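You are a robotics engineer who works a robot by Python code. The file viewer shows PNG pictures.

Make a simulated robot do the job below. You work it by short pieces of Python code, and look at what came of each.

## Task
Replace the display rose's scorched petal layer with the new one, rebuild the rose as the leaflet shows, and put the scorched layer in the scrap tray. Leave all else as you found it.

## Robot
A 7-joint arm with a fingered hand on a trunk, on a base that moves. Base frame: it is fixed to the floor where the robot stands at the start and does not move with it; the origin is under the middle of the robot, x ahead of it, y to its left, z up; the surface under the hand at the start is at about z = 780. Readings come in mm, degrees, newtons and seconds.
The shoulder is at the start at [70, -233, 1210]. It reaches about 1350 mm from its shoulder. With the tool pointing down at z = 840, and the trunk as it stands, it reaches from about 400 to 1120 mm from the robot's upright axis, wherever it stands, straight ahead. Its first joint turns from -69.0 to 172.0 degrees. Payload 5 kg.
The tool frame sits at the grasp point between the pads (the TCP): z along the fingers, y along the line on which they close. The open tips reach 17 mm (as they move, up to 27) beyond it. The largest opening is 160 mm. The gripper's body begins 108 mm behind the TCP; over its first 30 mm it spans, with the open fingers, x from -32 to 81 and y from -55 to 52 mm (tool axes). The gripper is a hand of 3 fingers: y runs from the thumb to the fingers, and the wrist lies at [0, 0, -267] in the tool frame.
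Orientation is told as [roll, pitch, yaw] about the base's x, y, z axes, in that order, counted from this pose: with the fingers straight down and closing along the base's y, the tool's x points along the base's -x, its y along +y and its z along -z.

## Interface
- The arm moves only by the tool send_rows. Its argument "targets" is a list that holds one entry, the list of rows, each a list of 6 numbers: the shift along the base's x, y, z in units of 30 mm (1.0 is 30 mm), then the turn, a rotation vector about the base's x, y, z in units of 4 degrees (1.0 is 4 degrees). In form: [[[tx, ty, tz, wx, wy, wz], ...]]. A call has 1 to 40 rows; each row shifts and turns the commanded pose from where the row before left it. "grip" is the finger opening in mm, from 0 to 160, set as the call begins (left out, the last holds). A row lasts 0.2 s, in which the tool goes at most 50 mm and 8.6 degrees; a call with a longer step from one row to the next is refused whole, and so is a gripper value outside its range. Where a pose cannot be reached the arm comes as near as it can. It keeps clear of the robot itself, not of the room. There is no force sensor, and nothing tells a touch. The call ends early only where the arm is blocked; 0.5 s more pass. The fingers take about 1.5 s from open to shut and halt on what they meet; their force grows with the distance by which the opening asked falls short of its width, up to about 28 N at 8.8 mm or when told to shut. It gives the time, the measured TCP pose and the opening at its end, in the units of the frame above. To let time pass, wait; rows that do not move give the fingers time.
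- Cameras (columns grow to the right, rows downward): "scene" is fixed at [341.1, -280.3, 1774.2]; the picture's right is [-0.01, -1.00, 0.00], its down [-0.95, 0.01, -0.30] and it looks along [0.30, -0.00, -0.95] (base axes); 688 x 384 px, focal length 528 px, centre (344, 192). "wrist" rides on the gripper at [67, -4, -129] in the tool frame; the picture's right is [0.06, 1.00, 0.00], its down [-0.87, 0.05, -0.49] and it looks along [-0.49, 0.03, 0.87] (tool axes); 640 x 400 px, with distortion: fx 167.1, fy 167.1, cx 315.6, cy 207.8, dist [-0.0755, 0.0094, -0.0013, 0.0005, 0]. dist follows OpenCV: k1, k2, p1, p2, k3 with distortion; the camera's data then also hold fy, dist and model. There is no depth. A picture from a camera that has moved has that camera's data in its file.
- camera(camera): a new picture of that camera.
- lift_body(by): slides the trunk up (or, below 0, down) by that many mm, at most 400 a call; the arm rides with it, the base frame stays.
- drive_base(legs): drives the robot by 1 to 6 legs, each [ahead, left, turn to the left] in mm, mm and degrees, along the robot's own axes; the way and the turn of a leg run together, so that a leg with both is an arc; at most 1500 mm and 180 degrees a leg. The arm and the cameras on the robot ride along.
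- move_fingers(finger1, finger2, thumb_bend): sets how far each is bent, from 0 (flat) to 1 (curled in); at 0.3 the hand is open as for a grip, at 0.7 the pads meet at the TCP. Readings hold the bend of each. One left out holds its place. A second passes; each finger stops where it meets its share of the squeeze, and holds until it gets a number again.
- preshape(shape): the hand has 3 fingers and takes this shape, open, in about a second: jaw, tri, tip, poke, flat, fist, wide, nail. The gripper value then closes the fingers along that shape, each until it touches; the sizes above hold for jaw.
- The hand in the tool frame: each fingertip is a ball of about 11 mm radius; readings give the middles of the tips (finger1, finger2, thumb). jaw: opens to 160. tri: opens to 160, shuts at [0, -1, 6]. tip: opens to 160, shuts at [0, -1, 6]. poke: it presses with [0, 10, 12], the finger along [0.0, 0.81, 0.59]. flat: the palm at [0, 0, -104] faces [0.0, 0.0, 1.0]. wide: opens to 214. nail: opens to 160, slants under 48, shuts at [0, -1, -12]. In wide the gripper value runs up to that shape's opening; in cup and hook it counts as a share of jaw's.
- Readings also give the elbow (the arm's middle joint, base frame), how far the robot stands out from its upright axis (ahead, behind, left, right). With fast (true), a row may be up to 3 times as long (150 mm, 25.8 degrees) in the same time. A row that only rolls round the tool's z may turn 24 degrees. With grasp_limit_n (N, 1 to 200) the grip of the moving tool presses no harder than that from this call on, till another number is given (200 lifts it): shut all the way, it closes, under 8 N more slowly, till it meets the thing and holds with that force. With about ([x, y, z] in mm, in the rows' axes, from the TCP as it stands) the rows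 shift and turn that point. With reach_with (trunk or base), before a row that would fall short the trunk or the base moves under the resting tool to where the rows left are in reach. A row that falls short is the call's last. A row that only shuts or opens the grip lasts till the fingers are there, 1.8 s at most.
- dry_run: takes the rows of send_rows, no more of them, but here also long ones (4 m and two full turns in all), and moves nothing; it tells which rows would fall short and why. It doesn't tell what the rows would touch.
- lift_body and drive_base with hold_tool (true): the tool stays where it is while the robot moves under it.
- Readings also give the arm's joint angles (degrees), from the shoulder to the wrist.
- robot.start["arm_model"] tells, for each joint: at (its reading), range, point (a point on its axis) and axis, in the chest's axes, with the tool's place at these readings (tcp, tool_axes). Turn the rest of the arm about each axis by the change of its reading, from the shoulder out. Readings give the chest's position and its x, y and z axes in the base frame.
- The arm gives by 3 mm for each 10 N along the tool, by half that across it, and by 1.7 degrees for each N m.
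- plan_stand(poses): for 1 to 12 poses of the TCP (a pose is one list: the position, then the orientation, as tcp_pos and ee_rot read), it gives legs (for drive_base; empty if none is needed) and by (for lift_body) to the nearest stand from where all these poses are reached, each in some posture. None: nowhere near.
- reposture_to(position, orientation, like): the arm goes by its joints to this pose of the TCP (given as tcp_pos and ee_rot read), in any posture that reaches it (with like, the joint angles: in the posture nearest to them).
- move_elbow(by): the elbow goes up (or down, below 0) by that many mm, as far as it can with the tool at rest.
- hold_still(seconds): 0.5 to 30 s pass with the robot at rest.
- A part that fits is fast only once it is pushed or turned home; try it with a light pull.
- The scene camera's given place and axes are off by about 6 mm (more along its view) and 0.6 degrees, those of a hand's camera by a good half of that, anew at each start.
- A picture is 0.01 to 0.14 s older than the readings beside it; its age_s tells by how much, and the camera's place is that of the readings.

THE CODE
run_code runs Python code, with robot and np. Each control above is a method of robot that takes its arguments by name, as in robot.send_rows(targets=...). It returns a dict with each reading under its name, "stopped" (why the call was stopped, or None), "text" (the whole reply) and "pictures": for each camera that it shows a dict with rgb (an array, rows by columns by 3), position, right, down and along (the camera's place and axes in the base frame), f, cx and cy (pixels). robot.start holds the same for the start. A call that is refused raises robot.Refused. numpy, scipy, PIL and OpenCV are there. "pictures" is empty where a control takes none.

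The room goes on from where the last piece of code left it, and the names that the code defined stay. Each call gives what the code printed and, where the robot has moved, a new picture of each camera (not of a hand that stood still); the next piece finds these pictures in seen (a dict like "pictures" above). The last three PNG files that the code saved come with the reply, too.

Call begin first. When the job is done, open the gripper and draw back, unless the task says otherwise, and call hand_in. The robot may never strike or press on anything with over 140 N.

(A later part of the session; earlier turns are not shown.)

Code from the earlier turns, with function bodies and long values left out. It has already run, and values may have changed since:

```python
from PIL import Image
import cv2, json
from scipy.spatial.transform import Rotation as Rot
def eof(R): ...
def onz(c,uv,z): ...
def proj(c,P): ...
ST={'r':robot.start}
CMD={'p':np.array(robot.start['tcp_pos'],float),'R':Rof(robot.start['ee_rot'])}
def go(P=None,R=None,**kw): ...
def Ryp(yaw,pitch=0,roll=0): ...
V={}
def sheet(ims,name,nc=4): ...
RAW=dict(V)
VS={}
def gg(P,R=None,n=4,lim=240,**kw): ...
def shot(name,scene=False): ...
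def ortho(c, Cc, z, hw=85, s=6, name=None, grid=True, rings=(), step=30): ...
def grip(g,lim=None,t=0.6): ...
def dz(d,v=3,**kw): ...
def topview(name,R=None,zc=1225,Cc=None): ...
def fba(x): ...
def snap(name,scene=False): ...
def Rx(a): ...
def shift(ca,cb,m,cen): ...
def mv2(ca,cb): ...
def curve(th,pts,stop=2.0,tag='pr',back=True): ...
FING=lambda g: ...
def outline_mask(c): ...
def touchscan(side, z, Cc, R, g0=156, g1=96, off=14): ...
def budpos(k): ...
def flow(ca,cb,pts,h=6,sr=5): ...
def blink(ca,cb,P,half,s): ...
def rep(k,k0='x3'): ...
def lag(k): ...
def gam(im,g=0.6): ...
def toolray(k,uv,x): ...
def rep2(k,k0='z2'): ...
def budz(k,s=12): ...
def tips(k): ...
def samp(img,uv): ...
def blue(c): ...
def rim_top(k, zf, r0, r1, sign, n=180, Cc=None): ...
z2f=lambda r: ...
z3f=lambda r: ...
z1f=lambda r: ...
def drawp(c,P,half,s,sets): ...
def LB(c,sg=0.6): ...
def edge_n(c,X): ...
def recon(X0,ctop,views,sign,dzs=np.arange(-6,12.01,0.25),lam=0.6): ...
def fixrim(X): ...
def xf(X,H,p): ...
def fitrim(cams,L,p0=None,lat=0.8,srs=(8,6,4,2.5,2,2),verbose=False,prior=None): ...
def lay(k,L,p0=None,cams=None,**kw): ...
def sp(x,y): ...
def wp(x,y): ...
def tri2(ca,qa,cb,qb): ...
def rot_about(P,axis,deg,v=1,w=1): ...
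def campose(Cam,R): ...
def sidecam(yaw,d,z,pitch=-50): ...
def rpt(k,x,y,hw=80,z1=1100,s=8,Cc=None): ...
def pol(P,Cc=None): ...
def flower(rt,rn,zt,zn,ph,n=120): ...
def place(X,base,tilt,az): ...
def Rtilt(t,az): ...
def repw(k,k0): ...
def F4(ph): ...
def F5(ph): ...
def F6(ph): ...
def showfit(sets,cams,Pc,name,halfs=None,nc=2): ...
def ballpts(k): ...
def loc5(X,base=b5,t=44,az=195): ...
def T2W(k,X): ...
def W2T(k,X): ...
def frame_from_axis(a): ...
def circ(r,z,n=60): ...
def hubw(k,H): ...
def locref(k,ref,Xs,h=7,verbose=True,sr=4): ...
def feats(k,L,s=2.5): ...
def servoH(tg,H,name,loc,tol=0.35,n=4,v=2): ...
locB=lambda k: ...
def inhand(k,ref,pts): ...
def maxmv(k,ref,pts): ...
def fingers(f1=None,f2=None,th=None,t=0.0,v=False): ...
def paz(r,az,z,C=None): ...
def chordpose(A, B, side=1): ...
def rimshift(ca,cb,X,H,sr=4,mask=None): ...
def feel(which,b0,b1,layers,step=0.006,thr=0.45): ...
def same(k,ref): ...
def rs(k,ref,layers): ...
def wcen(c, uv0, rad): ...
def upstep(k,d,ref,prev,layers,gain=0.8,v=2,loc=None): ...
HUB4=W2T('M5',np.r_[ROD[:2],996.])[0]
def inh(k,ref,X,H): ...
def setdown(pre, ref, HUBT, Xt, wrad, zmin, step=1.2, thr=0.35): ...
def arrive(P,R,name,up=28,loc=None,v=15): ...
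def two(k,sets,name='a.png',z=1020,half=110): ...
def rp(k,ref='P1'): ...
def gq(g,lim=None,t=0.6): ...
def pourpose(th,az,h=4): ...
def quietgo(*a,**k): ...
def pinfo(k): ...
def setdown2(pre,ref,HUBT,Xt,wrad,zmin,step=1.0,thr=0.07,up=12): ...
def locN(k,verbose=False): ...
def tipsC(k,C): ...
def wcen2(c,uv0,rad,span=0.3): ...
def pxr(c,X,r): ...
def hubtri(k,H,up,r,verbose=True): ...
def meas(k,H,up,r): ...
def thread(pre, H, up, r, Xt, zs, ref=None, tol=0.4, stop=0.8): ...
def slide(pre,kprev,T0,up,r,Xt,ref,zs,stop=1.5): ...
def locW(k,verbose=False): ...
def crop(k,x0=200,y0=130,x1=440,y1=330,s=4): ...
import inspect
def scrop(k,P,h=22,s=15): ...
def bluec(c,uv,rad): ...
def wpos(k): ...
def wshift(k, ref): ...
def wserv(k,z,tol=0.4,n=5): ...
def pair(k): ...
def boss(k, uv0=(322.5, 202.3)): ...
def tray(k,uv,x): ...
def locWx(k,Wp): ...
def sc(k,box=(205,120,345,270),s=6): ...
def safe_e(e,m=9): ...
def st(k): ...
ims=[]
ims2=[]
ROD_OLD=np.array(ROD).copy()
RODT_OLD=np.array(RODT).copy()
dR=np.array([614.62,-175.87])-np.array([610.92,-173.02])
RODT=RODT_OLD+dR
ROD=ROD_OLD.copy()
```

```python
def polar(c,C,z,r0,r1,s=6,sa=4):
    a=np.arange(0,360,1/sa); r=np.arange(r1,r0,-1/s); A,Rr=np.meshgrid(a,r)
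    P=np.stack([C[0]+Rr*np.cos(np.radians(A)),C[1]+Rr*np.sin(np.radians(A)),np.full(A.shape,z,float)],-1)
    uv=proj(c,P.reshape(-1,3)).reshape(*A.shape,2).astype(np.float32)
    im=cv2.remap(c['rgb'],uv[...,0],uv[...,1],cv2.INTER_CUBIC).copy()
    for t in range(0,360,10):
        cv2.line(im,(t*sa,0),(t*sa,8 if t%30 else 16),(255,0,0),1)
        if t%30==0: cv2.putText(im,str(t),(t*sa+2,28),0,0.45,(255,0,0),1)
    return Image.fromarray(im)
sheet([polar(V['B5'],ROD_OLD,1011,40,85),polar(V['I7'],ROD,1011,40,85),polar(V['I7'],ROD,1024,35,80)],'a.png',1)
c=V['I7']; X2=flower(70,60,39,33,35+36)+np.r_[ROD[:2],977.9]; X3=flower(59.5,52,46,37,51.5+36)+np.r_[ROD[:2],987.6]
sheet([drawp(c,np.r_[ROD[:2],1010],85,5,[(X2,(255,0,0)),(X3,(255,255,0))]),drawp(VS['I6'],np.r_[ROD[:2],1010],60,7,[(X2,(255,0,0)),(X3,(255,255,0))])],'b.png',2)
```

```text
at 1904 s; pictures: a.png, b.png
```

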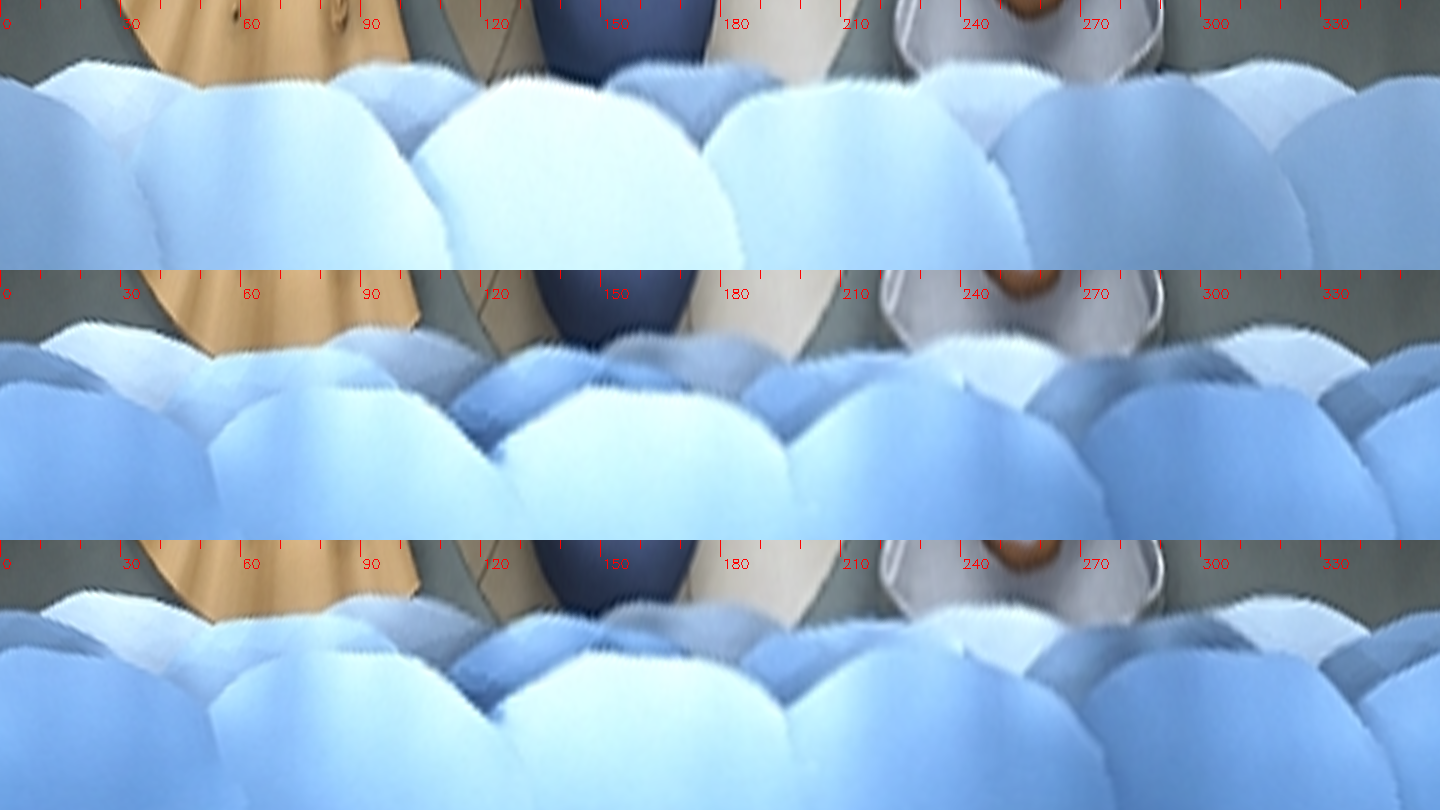

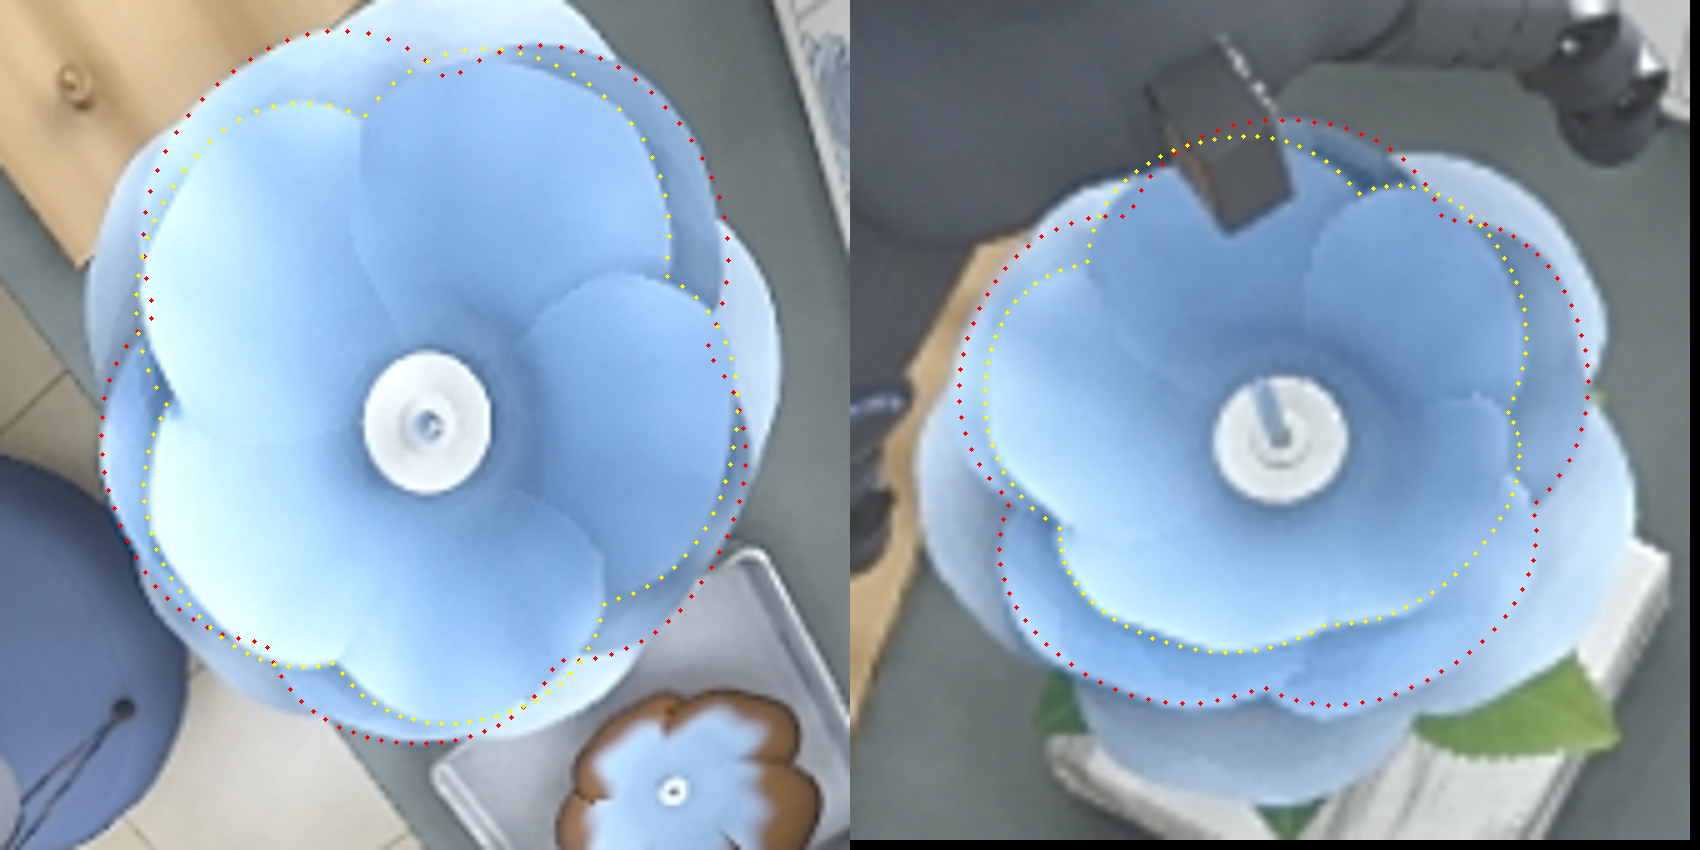

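```python
import dis,types
def usedg(code):
    s=set(i.argval for i in dis.get_instructions(code) if i.opname=='LOAD_GLOBAL')
    for c_ in code.co_consts:
        if isinstance(c_,types.CodeType): s|=usedg(c_)
    return s
G_=globals(); seen_={}
def walk(n):
    f=G_.get(n)
    if n in seen_ or f is None: return
    seen_[n]=type(f).__name__
    if isinstance(f,types.FunctionType) and f.__code__.co_filename.startswith('code'):
        for m in usedg(f.__code__): walk(m)
for n in 'go gg dz shot snap lag servo arrive thread slide meas hubtri inh rs topview ortho drawp two fingers grip setdown2 tips chordpose locref sidecam clear dry rectv tri2 pourpose showfit'.split(): walk(n)
print({k_:v_ for k_,v_ in seen_.items() if v_ not in('function','module')})
print(sorted(k_ for k_,v_ in seen_.items() if v_=='function'))
import copy
CAL={k_:copy.deepcopy(G_[k_]) for k_ in ('T0','M0','HE','CAMT') if k_ in G_}
FUN={k_:G_[k_] for k_,v_ in seen_.items() if v_=='function'}
_snap=snap
def snap(name,scene=False):
    for k_,v_ in CAL.items(): assert np.allclose(G_[k_],v_),k_
    c_=_snap(name,scene); assert np.abs(c_['tcp']-np.array(ST['r']['tcp_pos'])).max()<5,'pose'
    return c_
def small(e,R=None,v=2.5,m=10):
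    e=np.array(e,float); assert np.abs(e).max()<=m,('step',e)
    return quietgo(CMD['p']+e,R,v=v)
src=inspect.getsource(thread).replace('quietgo(CMD[\'p\']+e*0.9,None,v=3)','small(e*0.9,v=3,m=25)').replace("quietgo(CMD['p']+e,None,v=1.5 if abs(e[2])<4 else 2.5)","small(e,v=1.5,m=6)"); exec(src); SRC_thread=src
src=inspect.getsource(slide).replace("quietgo(CMD['p']+e,None,v=2.5)","small(e,m=9)"); exec(src); SRC_slide=src
print('small' in SRC_thread,'small' in SRC_slide)
```

```text
{'ST': 'dict', 'Rot': 'type', 'R0': 'ndarray', 'CMD': 'dict', 'robot': 'Robot', 'AM': 'dict', 'RAW': 'dict', 'V': 'dict', 'M0': 'ndarray', 'T0': 'ndarray', 'HE': 'ndarray', 'VS': 'dict', 'SE': 'ndarray', 'LX': 'ndarray', 'LP': 'ndarray', 'LU': 'ndarray', 'nT': 'ndarray', 'LA': 'ndarray', 'ex': 'ndarray', 'eu': 'ndarray', 'FP': 'ndarray', 'RODT': 'ndarray', 'ROD': 'ndarray', 'CAMT': 'ndarray', 'c4': 'ndarray', 'RIMT': 'ndarray', 'SP_': 'ndarray'}
['CR', 'KD', 'L3', 'LB', 'Rof', 'Rtilt', 'Ryp', 'T2W', 'W2T', 'arrive', 'at', 'blue', 'cam', 'camat', 'campose', 'chordpose', 'clear', 'drawp', 'dry', 'dz', 'edge_n', 'eof', 'fingers', 'fixcam', 'fixs', 'fkpts', 'gam', 'gg', 'go', 'gray', 'grip', 'hold', 'hubtri', 'hubw', 'inh', 'lag', 'least_squares', 'locleaf', 'locref', 'lortho', 'match', 'meas', 'mkrows', 'nominal', 'norm', 'ortho', 'path', 'pourpose', 'proj', 'pxr', 'quietgo', 'ray', 'rectv', 'rimshift', 'rs', 'samp', 'servo', 'setdown2', 'setpose', 'sheet', 'shot', 'showfit', 'sidecam', 'slide', 'snap', 'solvepose', 'sync', 'thread', 'tips', 'topview', 'tri', 'tri2', 'two', 'upd', 'wcen', 'wcen2', 'xf', 'zoom']
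True True
at 1904 s; pictures: none, as the robot has not moved
```

```python
R3=Ryp(213.8)@Rx(-1.65)
go(np.r_[RODT,1075],R3,v=12); grip(128,200)
Pg=np.r_[RODT,987.5+41.0]-R3@np.array([0.3,-0.6,41.0])*[1,1,0]; print(Pg)
arrive(Pg,R3,'J0',up=22,v=8); print(tips('J0'))
Hr=np.r_[RODT,987.6]; X3w=flower(59.5,52,46,37,52+36)+Hr; X2w=flower(70,60,39,33,35+36)+np.r_[RODT,977.9]
c4=proj(V['J0'],Hr+[0,0,20])[0]; two('J0',[(X3w,(255,0,0))],z=1010)
print(hubtri('J0',W2T('J0',Hr)[0],11.3,14.5))
```

```text
t 1905.9 tcp [612.9, -174.7, 1073.2] rot [1.8, -0.1, -146.6] open 149.6 stop None J [119.4, 47.1, -123.8, 126.8, -70.7, 7.4, -138.4]
  ERR [-1.55  1.48 -1.8 ]
grip 128 -> 125.9 [0.38, 0.38, 0.39] [[14.3, 74.1, 5.4], [-14.9, 73.7, 6.2], [0.5, -75.2, 5.4]] [614.4, -173.4, 1074.2] [1.8, 0.0, -146.5]
[ 613.88 -175.86 1028.5 ]
J0 tcp [ 613.35 -175.99 1028.97] err [ 0.53  0.13 -0.47] it 3 rot [   1.47    0.06 -146.04]
[(75.0, 315, 1025.5), (74.9, 292, 1024.6), (75.5, 124, 1021.7)]
J0 tri [ 614.58 -176.06  999.05] [0.3, 0.3] tool [ 0.94 -0.31 41.23] px [321.14 184.14] [27.22 45.  ] [18.28 46.  ]
[ 0.94 -0.31 41.23]
at 1915 s; pictures: scene, wrist, a.png
```

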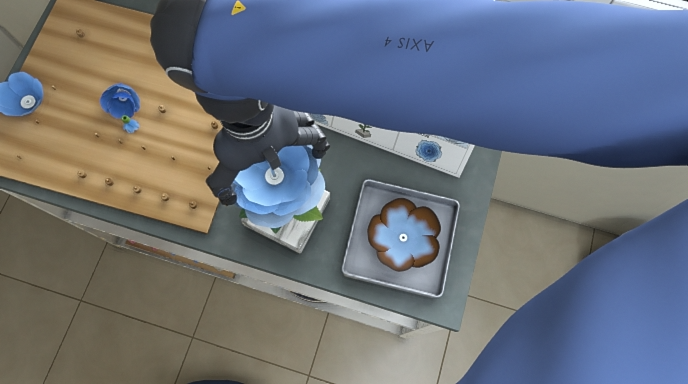

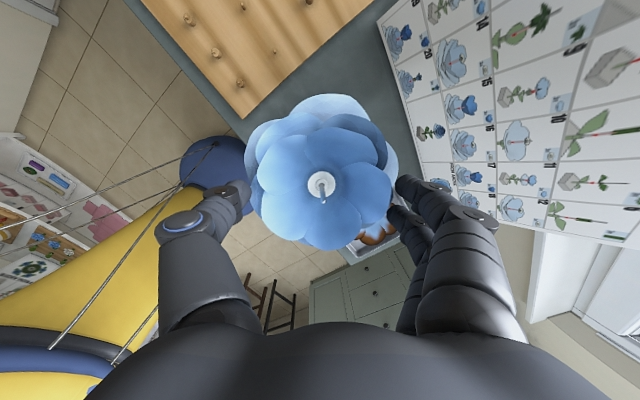

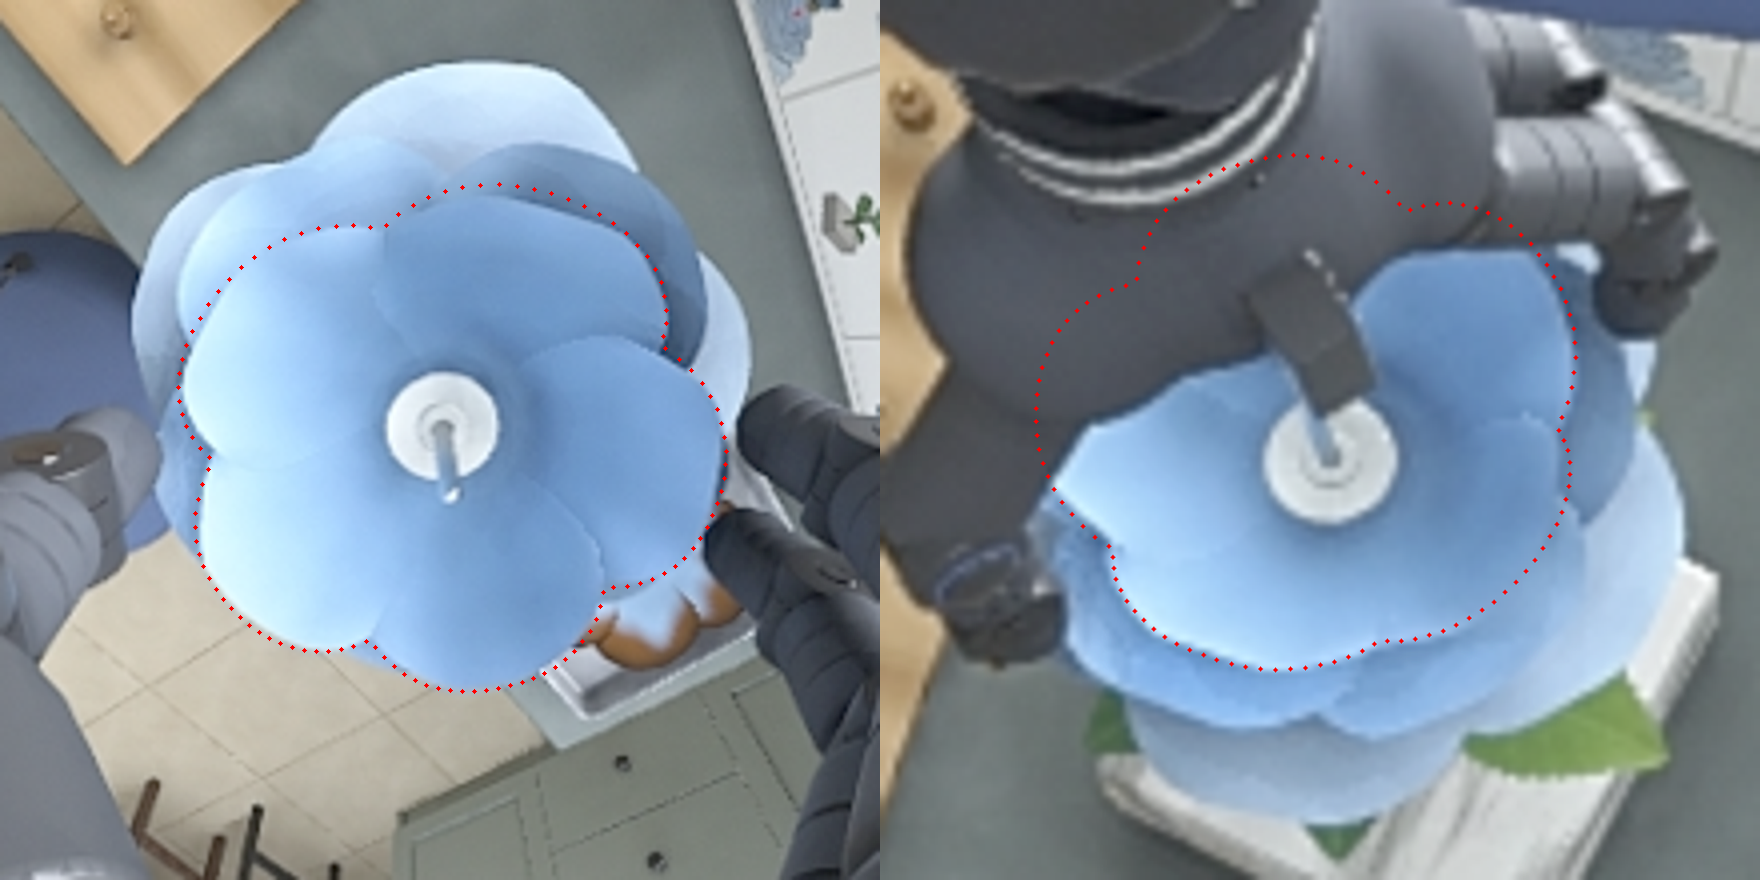

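```python
LAY=[(X3w,Hr),(X2w,np.r_[RODT,977.9])]
gq(112,2.5); shot('J1',True); lag('J1'); print(rs('J1','J0',LAY))
grip(92,2.5,1.0); shot('J2',True); lag('J2'); print(rs('J2','J0',LAY)); TH3=hubtri('J2',W2T('J2',Hr)[0],11.3,14.5)
X3n=W2T('J2',X3w)
small([0,0,3.5],v=1.5); shot('J3',True); lag('J3'); print(inh('J3','J2',X3w,Hr),rs('J3','J0',LAY[1:])); hubtri('J3',TH3,11.3,14.5)
two('J3',[(T2W('J3',X3n),(255,0,0))],z=1010)
```

```text
[tilt 0.0 az 324 rot -0.0 n 96] [tilt 0.0 az 343 rot 0.0 n 75]
grip 92 -> 98.0 [0.46, 0.46, 0.45] [[15.7, 58.6, 5.9], [-15.5, 59.9, 6.1], [0.3, -63.2, 5.3]] [614.7, -177.0, 1029.3] [1.6, 0.0, -145.9]
[tilt 1.8 az 134 rot -0.3 n 82] [tilt 0.1 az 0 rot -0.1 n 71]
J2 tri [ 614.47 -175.82  999.41] [0.3, 0.3] tool [ 1.01 -0.54 40.84] px [320.91 184.2 ] [27.27 45.  ] [18.29 45.  ]
[  0.07 280.13  -0.01  98.  ] [tilt 0.2 az 70 rot -0.2 n 67]
J3 tri [ 614.7  -175.68 1003.04] [0.3, 0.3] tool [ 0.66 -0.35 41.01] px [321.11 184.47] [27.31 47.  ] [18.32 48.  ]
at 1921 s; pictures: scene, wrist, a.png
```

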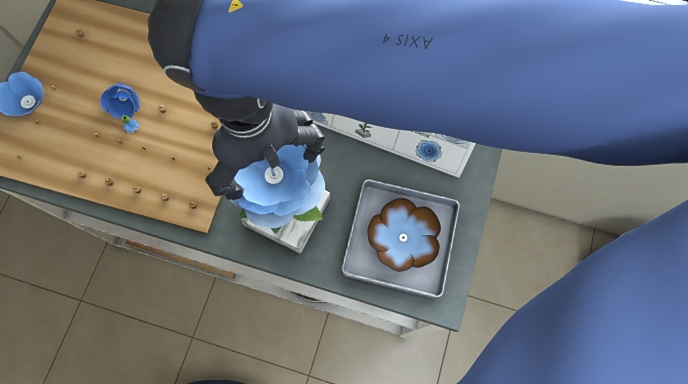

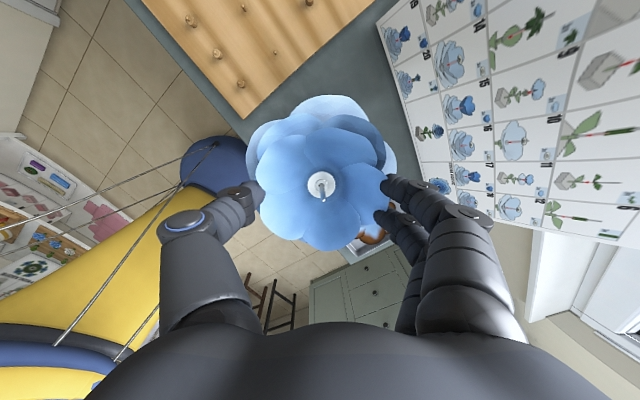

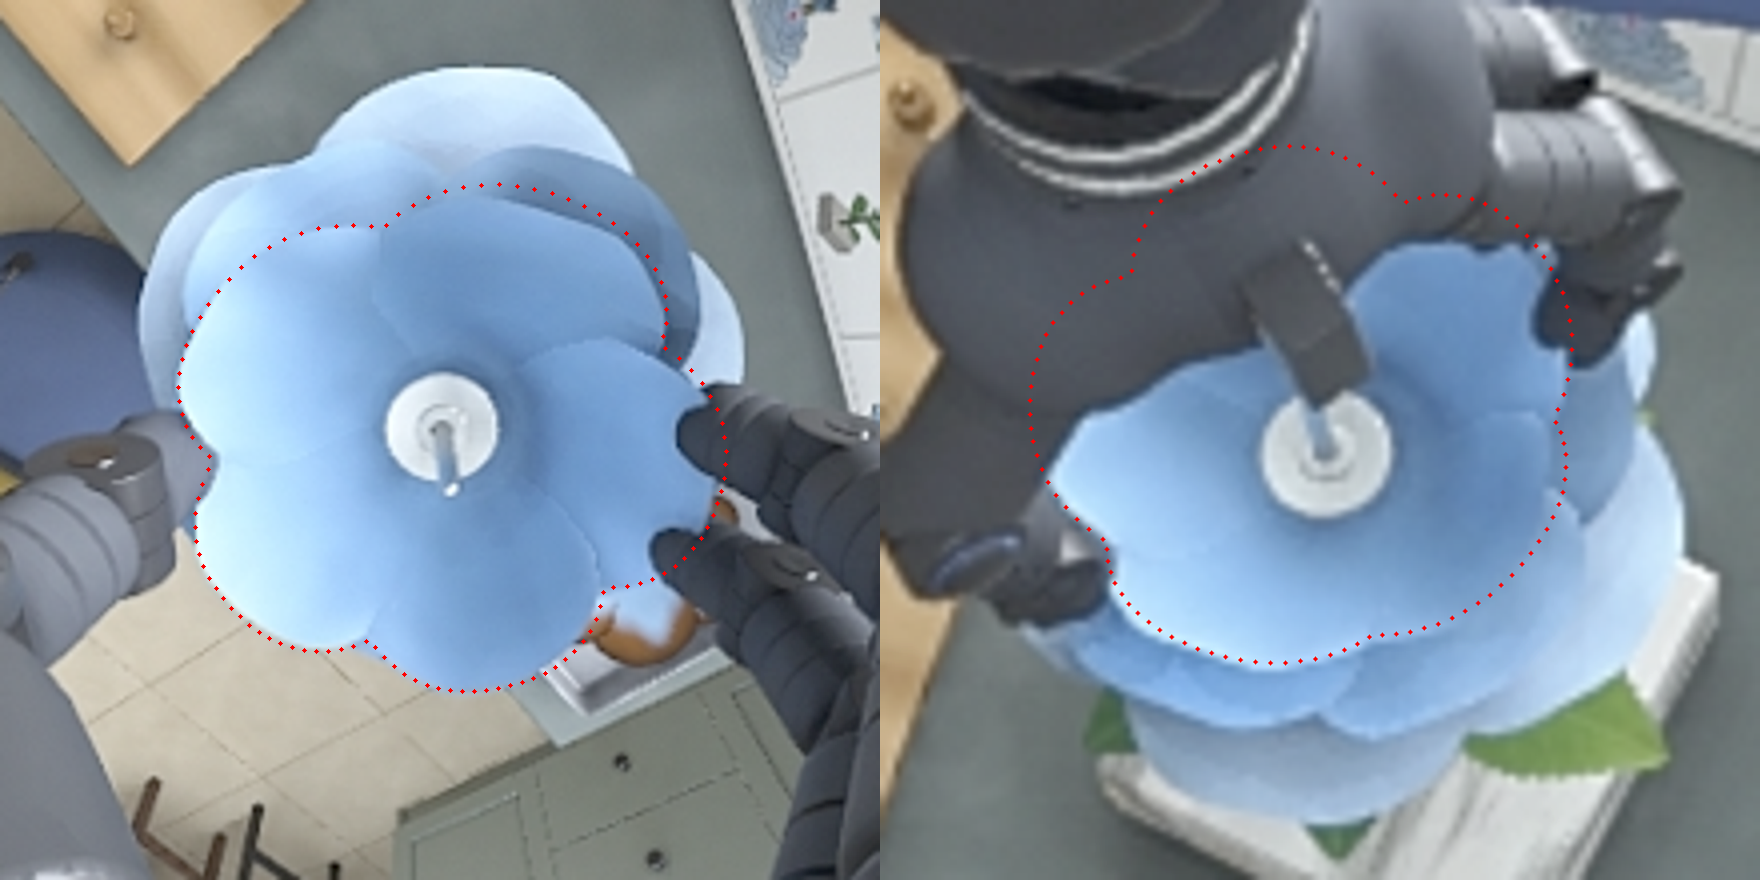

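```python
def Rz(a): return Rot.from_euler('z',a,degrees=True).as_matrix()
def turnabout(kp,Ht,da,z):
    Rn=Rz(da)@CMD['R']; e=np.r_[RODT,z]-T2W(kp,Ht)[0]; e[:2]*=0.7
    assert np.abs(e).max()<5
    quietgo(CMD['p']+(CMD['R']-Rn)@Ht+e,Rn,v=2,w=1.5)
kp='J3'
for i in range(3):
    turnabout(kp,TH3,6,991.5); kp='J%d'%(4+i); shot(kp,True); lag(kp)
    print(kp,T2W(kp,TH3)[0]-np.r_[RODT,0],eof(V[kp]['R']),inh(kp,'J2',X3w,Hr),rs(kp,'J0',LAY[1:]))
for z in (989.5,988.3):
    e=np.r_[RODT,z]-T2W(kp,TH3)[0]; small(e*[.7,.7,1],v=1,m=4); kp='J7'; shot(kp,True); lag(kp); print(kp,T2W(kp,TH3)[0]-np.r_[RODT,0],inh(kp,'J2',X3w,Hr))
gq(104,2.5); gq(116,2.5); gq(130,200); shot('J8',True); lag('J8'); hubtri('J8',TH3,11.3,14.5)
X3w=flower(59.5,52,46,37,70+36)+Hr
two('J8',[(X3w,(255,0,0)),(X2w,(255,255,0))],z=1010)
```

```text
J4 [ -0.76   0.09 990.64] [   1.29   -0.05 -140.  ] [  0.28 150.6    0.33  82.  ] [tilt 0.6 az 69 rot -0.1 n 63]
J5 [ -0.13  -0.42 991.81] [   1.44    0.06 -133.83] [  0.3  122.62   0.14  79.  ] [tilt 0.1 az 259 rot -0.1 n 48]
J6 [ -0.54  -0.26 991.71] [   1.71   -0.06 -128.02] [  0.27 150.87  -0.07  73.  ] [tilt 0.7 az 147 rot 0.6 n 42]
J7 [ -0.43   0.57 989.39] [  0.22 119.48   0.2   71.  ]
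J7 [  0.28  -0.04 988.25] [  6.71 122.07   2.3   47.  ]
J8 tri [ 614.85 -176.14  998.75] [0.1, 0.1] tool [ 1.17 -0.85 41.43] px [320.44 183.85] [27.25 46.  ] [18.21 48.  ]
at 1935 s; pictures: scene, wrist, a.png
```

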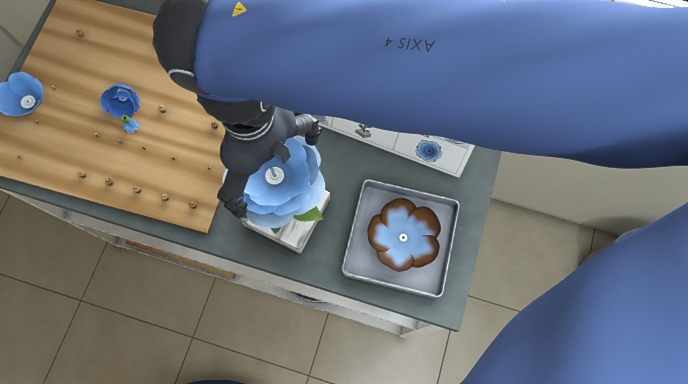

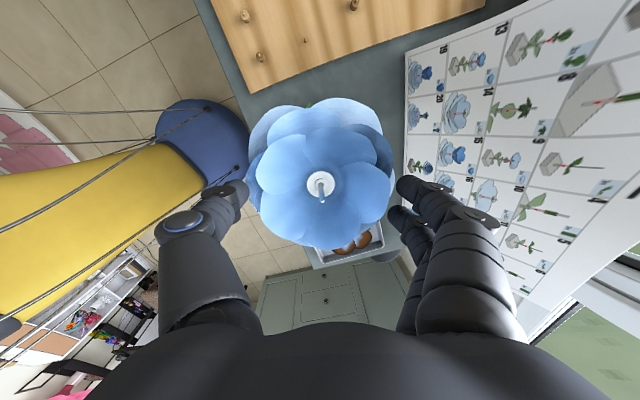

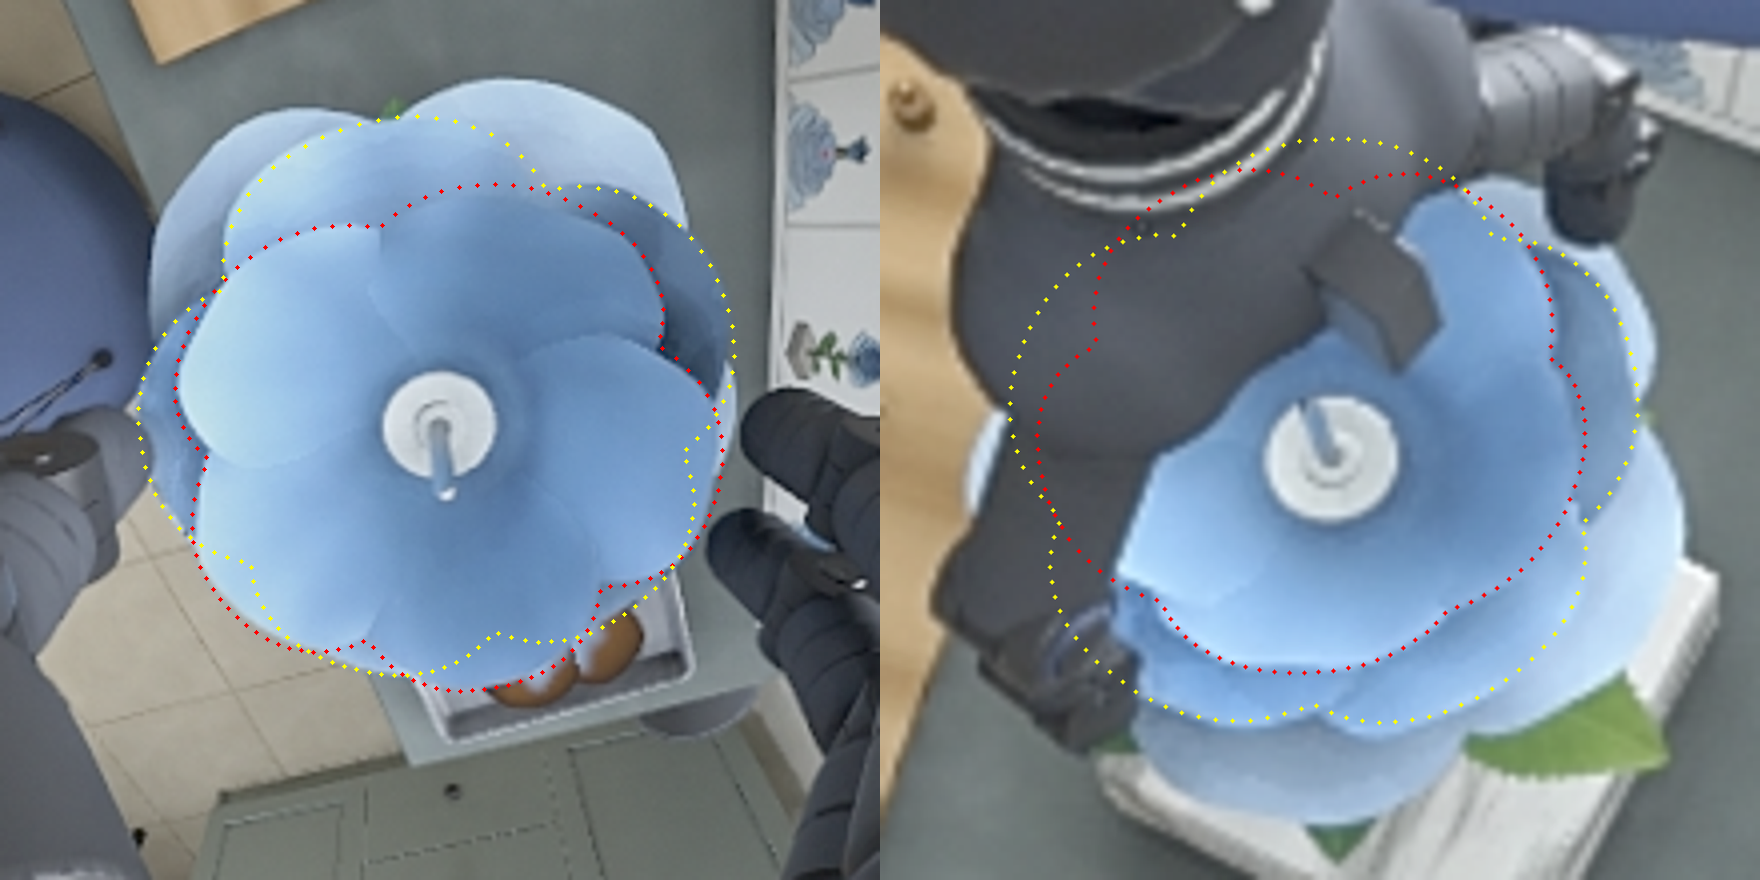

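```python
gq(140,200); small([0,0,10],v=3); dz(35,v=8,quiet=True)
go(np.r_[RODT,1115],Ryp(205),v=15); shot('J9',True); lag('J9'); hubtri('J9',W2T('J9',Hr)[0],11.3,14.5)
sheet([sc('J9'),crop('J9',245,85,395,235,6).resize((840,840))],'b.png',2)
print([k_ for k_ in V if k_[0]=='O' and not k_.endswith('h')])
for k_ in [k_ for k_ in V if k_[0]=='O' and not k_.endswith('h')]: print(k_,V[k_]['tcp'],eof(V[k_]['R']),RAW[k_]['r']['bend'],RAW[k_]['r']['fingertips'])
gg(np.r_[740,80,1115],Ryp(192),n=2,v=30)
gg(np.r_[855.5,362,980],None,n=3,v=30)
go(np.r_[855.5,362,885],None,v=15)
shot('K0',True)
c=V['K0']; W4=np.array([845,359,798.5]); q=wcen2(c,proj(c,W4)[0],pxr(c,W4,14.5)*0.97); W4=onz(c,q[0],798.5); print(q,W4)
H4=W4-[0,0,11.5]; X4w=flower(48,44,49,38,8)+H4
drawp(c,H4+[0,0,30],100,5,[(X4w,(255,0,0))]).save('a.png')
```

```text
t 1939.8 tcp [615.6, -173.8, 1113.3] rot [0.3, 0.0, -155.3] open 138.7 stop None J [122.1, 48.1, -121.8, 126.2, -72.6, 12.3, -130.7]
  ERR [ 1.15  2.38 -1.7 ]
J9 tri [ 615.06 -176.24  998.59] [0.3, 0.3] tool [ -1.73   2.13 125.56] px [321.05 164.78] [19.34 48.  ] [18.25 48.  ]
['O0', 'O1', 'O2', 'O3_0', 'O3_1', 'O3_2', 'O3_3', 'O3_4', 'O4', 'O5', 'O6']
O0 [859.26 374.13 893.93] [  -0.14   -0.22 -168.13] [0.52, 0.34, 0.49] [[14.3, 45.8, 6.2], [-14.4, 83.1, 7.3], [-0.3, -53.2, 4.7]]
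O1 [860.48 373.83 848.77] [  -0.11   -0.29 -167.88] [0.52, 0.34, 0.49] [[14.3, 45.8, 6.2], [-14.4, 83.1, 7.3], [-0.3, -53.2, 4.7]]
O2 [854.1  362.55 839.64] [  -0.1    -0.22 -167.9 ] [0.52, 0.34, 0.49] [[14.3, 45.8, 6.2], [-14.4, 83.1, 7.3], [-0.3, -53.2, 4.7]]
O3_0 [853.81 362.8  837.28] [  -0.14   -0.3  -167.86] [0.52, 0.34, 0.49] [[14.3, 45.8, 6.2], [-14.4, 83.1, 7.3], [-0.3, -53.2, 4.7]]
O3_1 [854.55 361.65 836.74] [  -0.14   -0.31 -167.86] [0.52, 0.34, 0.49] [[14.3, 45.8, 6.2], [-14.4, 83.1, 7.3], [-0.3, -53.2, 4.7]]
O3_2 [853.33 363.58 834.17] [  -0.13   -0.28 -167.92] [0.52, 0.34, 0.49] [[14.3, 45.8, 6.2], [-14.4, 83.1, 7.3], [-0.3, -53.2, 4.7]]
O3_3 [854.09 363.36 833.72] [  -0.09   -0.28 -167.87] [0.52, 0.34, 0.49] [[14.3, 45.8, 6.2], [-14.4, 83.1, 7.3], [-0.3, -53.2, 4.7]]
O3_4 [855.49 363.05 833.51] [  -0.11   -0.27 -167.9 ] [0.52, 0.34, 0.49] [[14.3, 45.8, 6.2], [-14.4, 83.1, 7.3], [-0.3, -53.2, 4.7]]
O4 [855.44 363.05 833.42] [  -0.11   -0.27 -167.9 ] [0.5, 0.31, 0.46] [[14.9, 49.3, 5.4], [-14.8, 86.7, 7.2], [0.6, -55.6, 4.6]]
O5 [855.39 363.05 833.36] [  -0.11   -0.27 -167.9 ] [0.47, 0.3, 0.43] [[15.3, 56.3, 5.9], [-15.8, 90.0, 6.0], [0.3, -62.1, 5.6]]
O6 [853.87 363.27 892.87] [  -0.14   -0.29 -167.88] [0.36, 0.35, 0.36] [[15.1, 80.2, 5.3], [-15.0, 79.0, 6.9], [-0.1, -80.8, 4.9]]
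t 1943.4 tcp [739.9, 79.1, 1113.2] rot [0.1, -0.1, -168.3] open 138.9 stop None J [113.6, 20.2, -113.8, 103.7, -70.2, 17.6, -110.0]
[547, 506, 456, 415, 301]
t 1948.2 tcp [856.2, 363.5, 979.1] rot [-0.1, 0.1, -168.2] open 138.9 stop None J [99.7, -13.3, -119.3, 58.2, -67.1, 23.9, -117.9]
[472, 485, 631, 614, 592]
t 1950.2 tcp [857.3, 363.4, 883.2] rot [-0.1, 0.1, -168.2] open 138.9 stop None J [93.0, -15.1, -122.9, 53.5, -63.3, 21.4, -118.9]
  ERR [ 1.8  1.4 -1.8]
(array([321.33, 178.54]), array([20.86, 48.  ])) [845.45 359.18 798.5 ]
at 1951 s; pictures: scene, wrist, b.png, a.png
```

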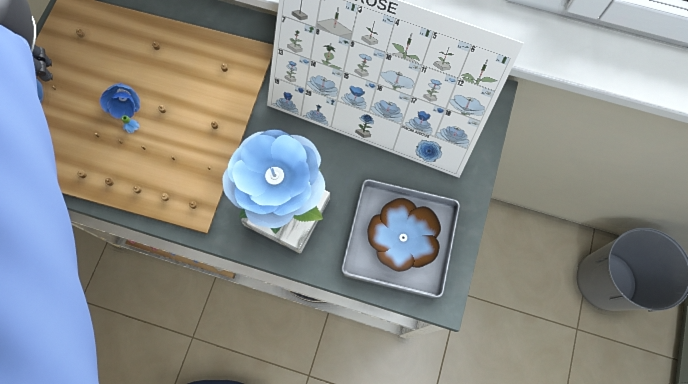

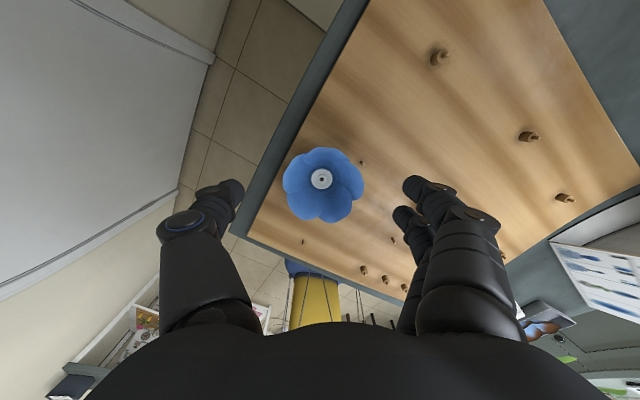

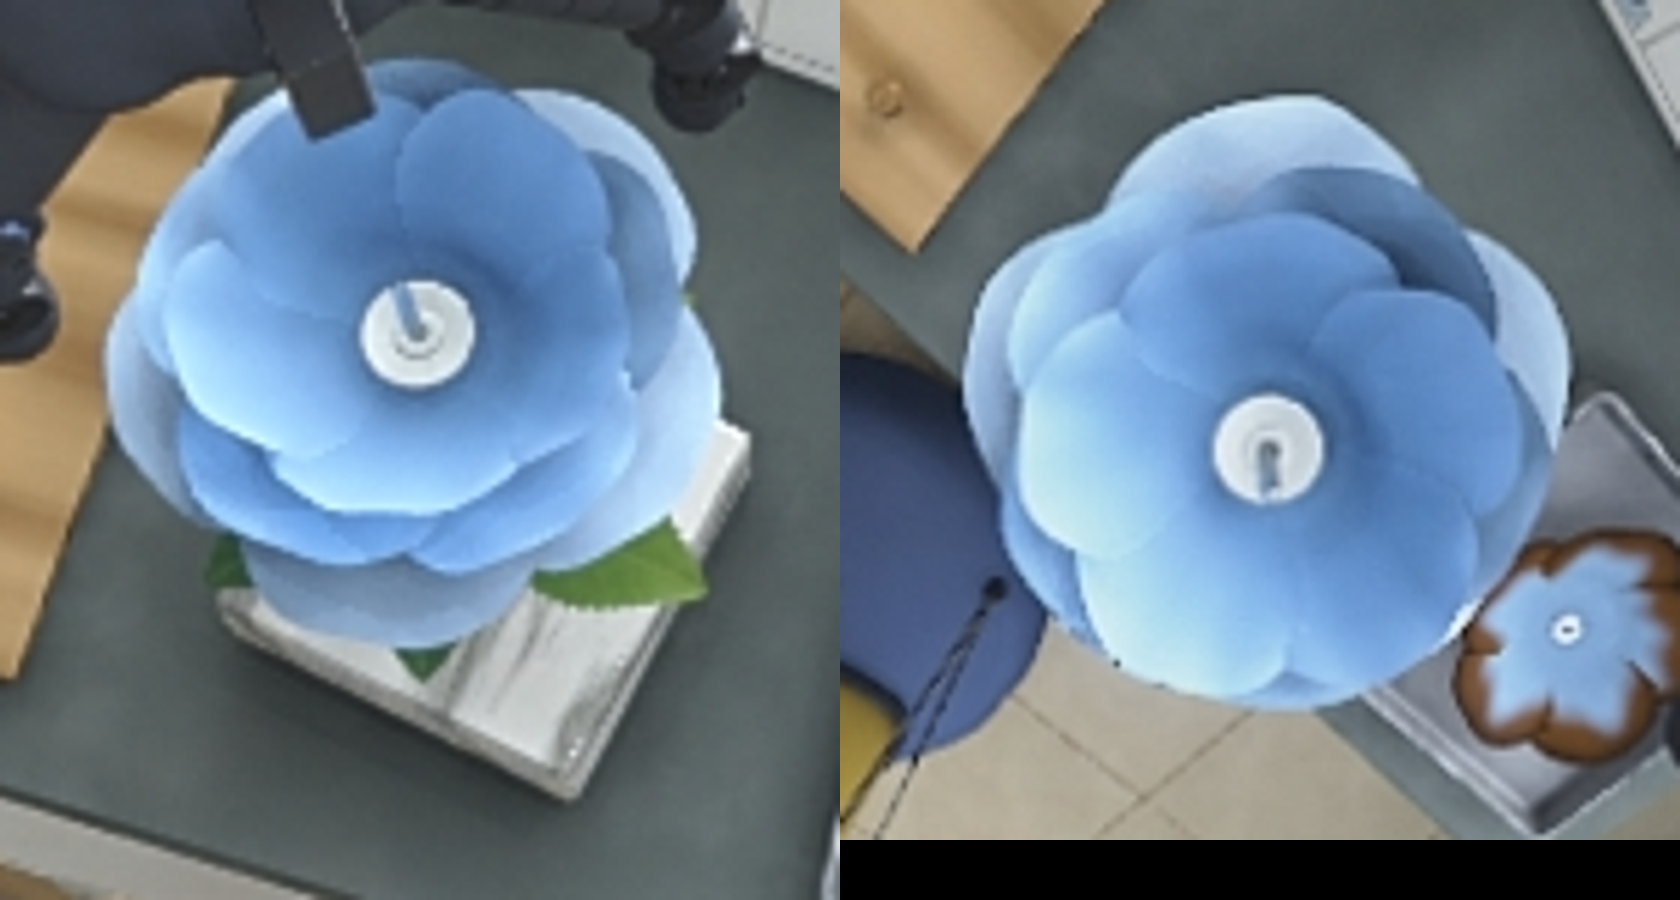

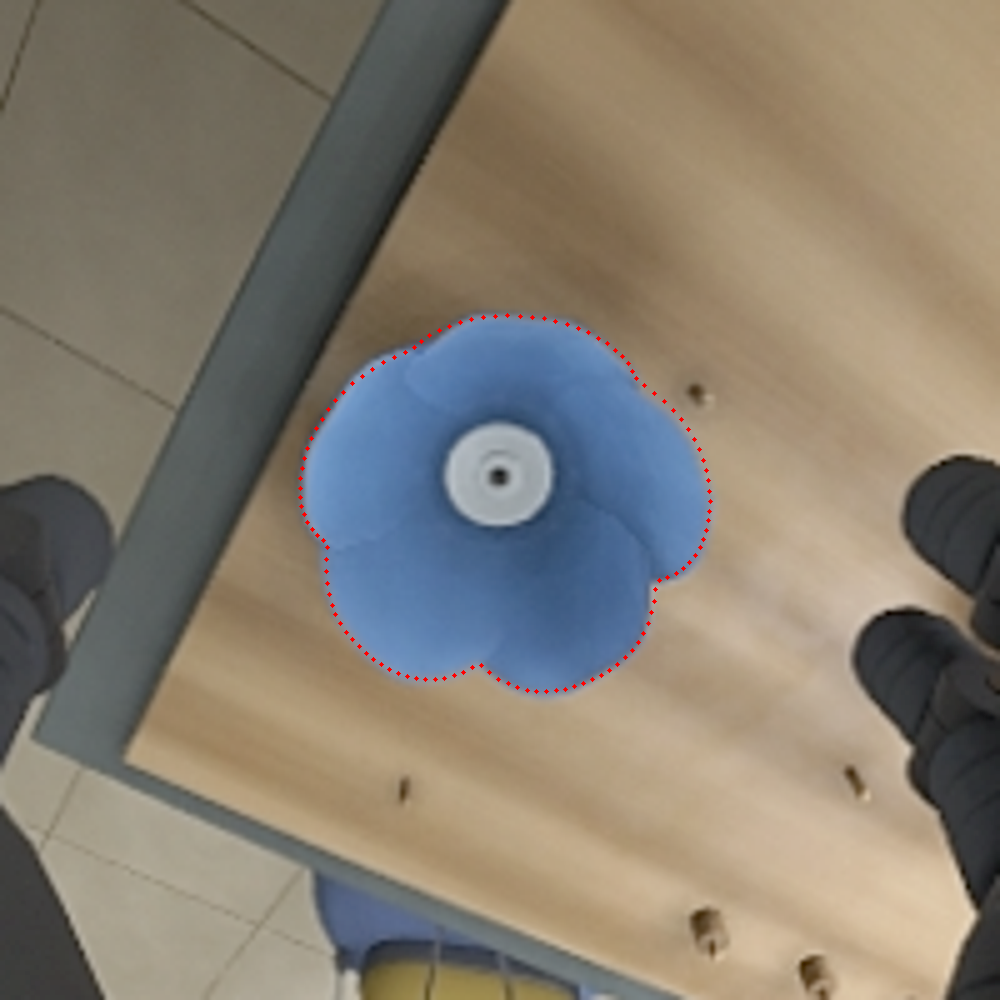

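```python
gq(125,3); fingers(f1=0.42,f2=0.3,th=0.40)
R4=Ryp(192.1,0)
c=V['O3_4']; q4=wcen2(c,proj(c,hubw('O3_4',HUB4)+[0,0,11.5])[0],13); print(q4, onz(c,q4[0],798.5))
c=V['O5']; print(wcen2(c,q4[0],13))
go(CMD['p']+np.r_[855.4,363,845]-V['K0']['tcp'],R4,v=8); shot('K1')
small(np.r_[855.4,363,834.5]-V['K1']['tcp'],m=14,v=3)
for i in range(4):
    shot('K1'); c=V['K1']; q=wcen2(c,q4[0],13); e=onz(c,q[0],798.5)-onz(c,q4[0],798.5); ez=833.3-c['tcp'][2]
    print(q,c['tcp'],eof(c['R']),e,ez)
    if np.abs(e).max()<0.6 and abs(ez)<0.7 or i==3: break
    small(e*0.9+[0,0,ez*0.8],v=1.5,m=5)
sheet([crop(k_,210,100,440,300,3) for k_ in ('O3_4','K1')],'a.png',2)
```

```text
(array([321.95, 192.6 ]), array([25.68, 48.  ])) [845.19 358.66 798.5 ]
(array([322.25, 192.61]), array([25.68, 48.  ]))
t 1955.1 tcp [854.2, 363.8, 844.6] rot [-0.1, 0.1, -168.2] open 127.5 stop None J [87.8, -15.5, -121.4, 49.6, -64.1, 17.4, -122.2]
  ERR [ 0.65  3.42 -1.2 ]
(array([319.99, 192.48]), array([25.55, 48.  ])) [855.92 361.31 834.52] [  -0.06    0.06 -168.23] [-0.43  2.12  0.  ] -1.2201681415732537
(array([321.68, 193.09]), array([25.58, 48.  ])) [855.33 362.82 833.28] [  -0.09    0.13 -168.25] [-0.65  0.13  0.  ] 0.019999209476054602
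(array([322.27, 192.49]), array([25.72, 48.  ])) [854.07 364.18 832.37] [  -0.08    0.07 -168.23] [ 0.21 -0.3   0.  ] 0.9329000168405628
(array([321.46, 191.85]), array([25.62, 48.  ])) [854.4 362.8 834.6] [  -0.08    0.09 -168.24] [0.72 0.77 0.  ] -1.300603080983592
at 1961 s; pictures: scene, wrist, a.png
```

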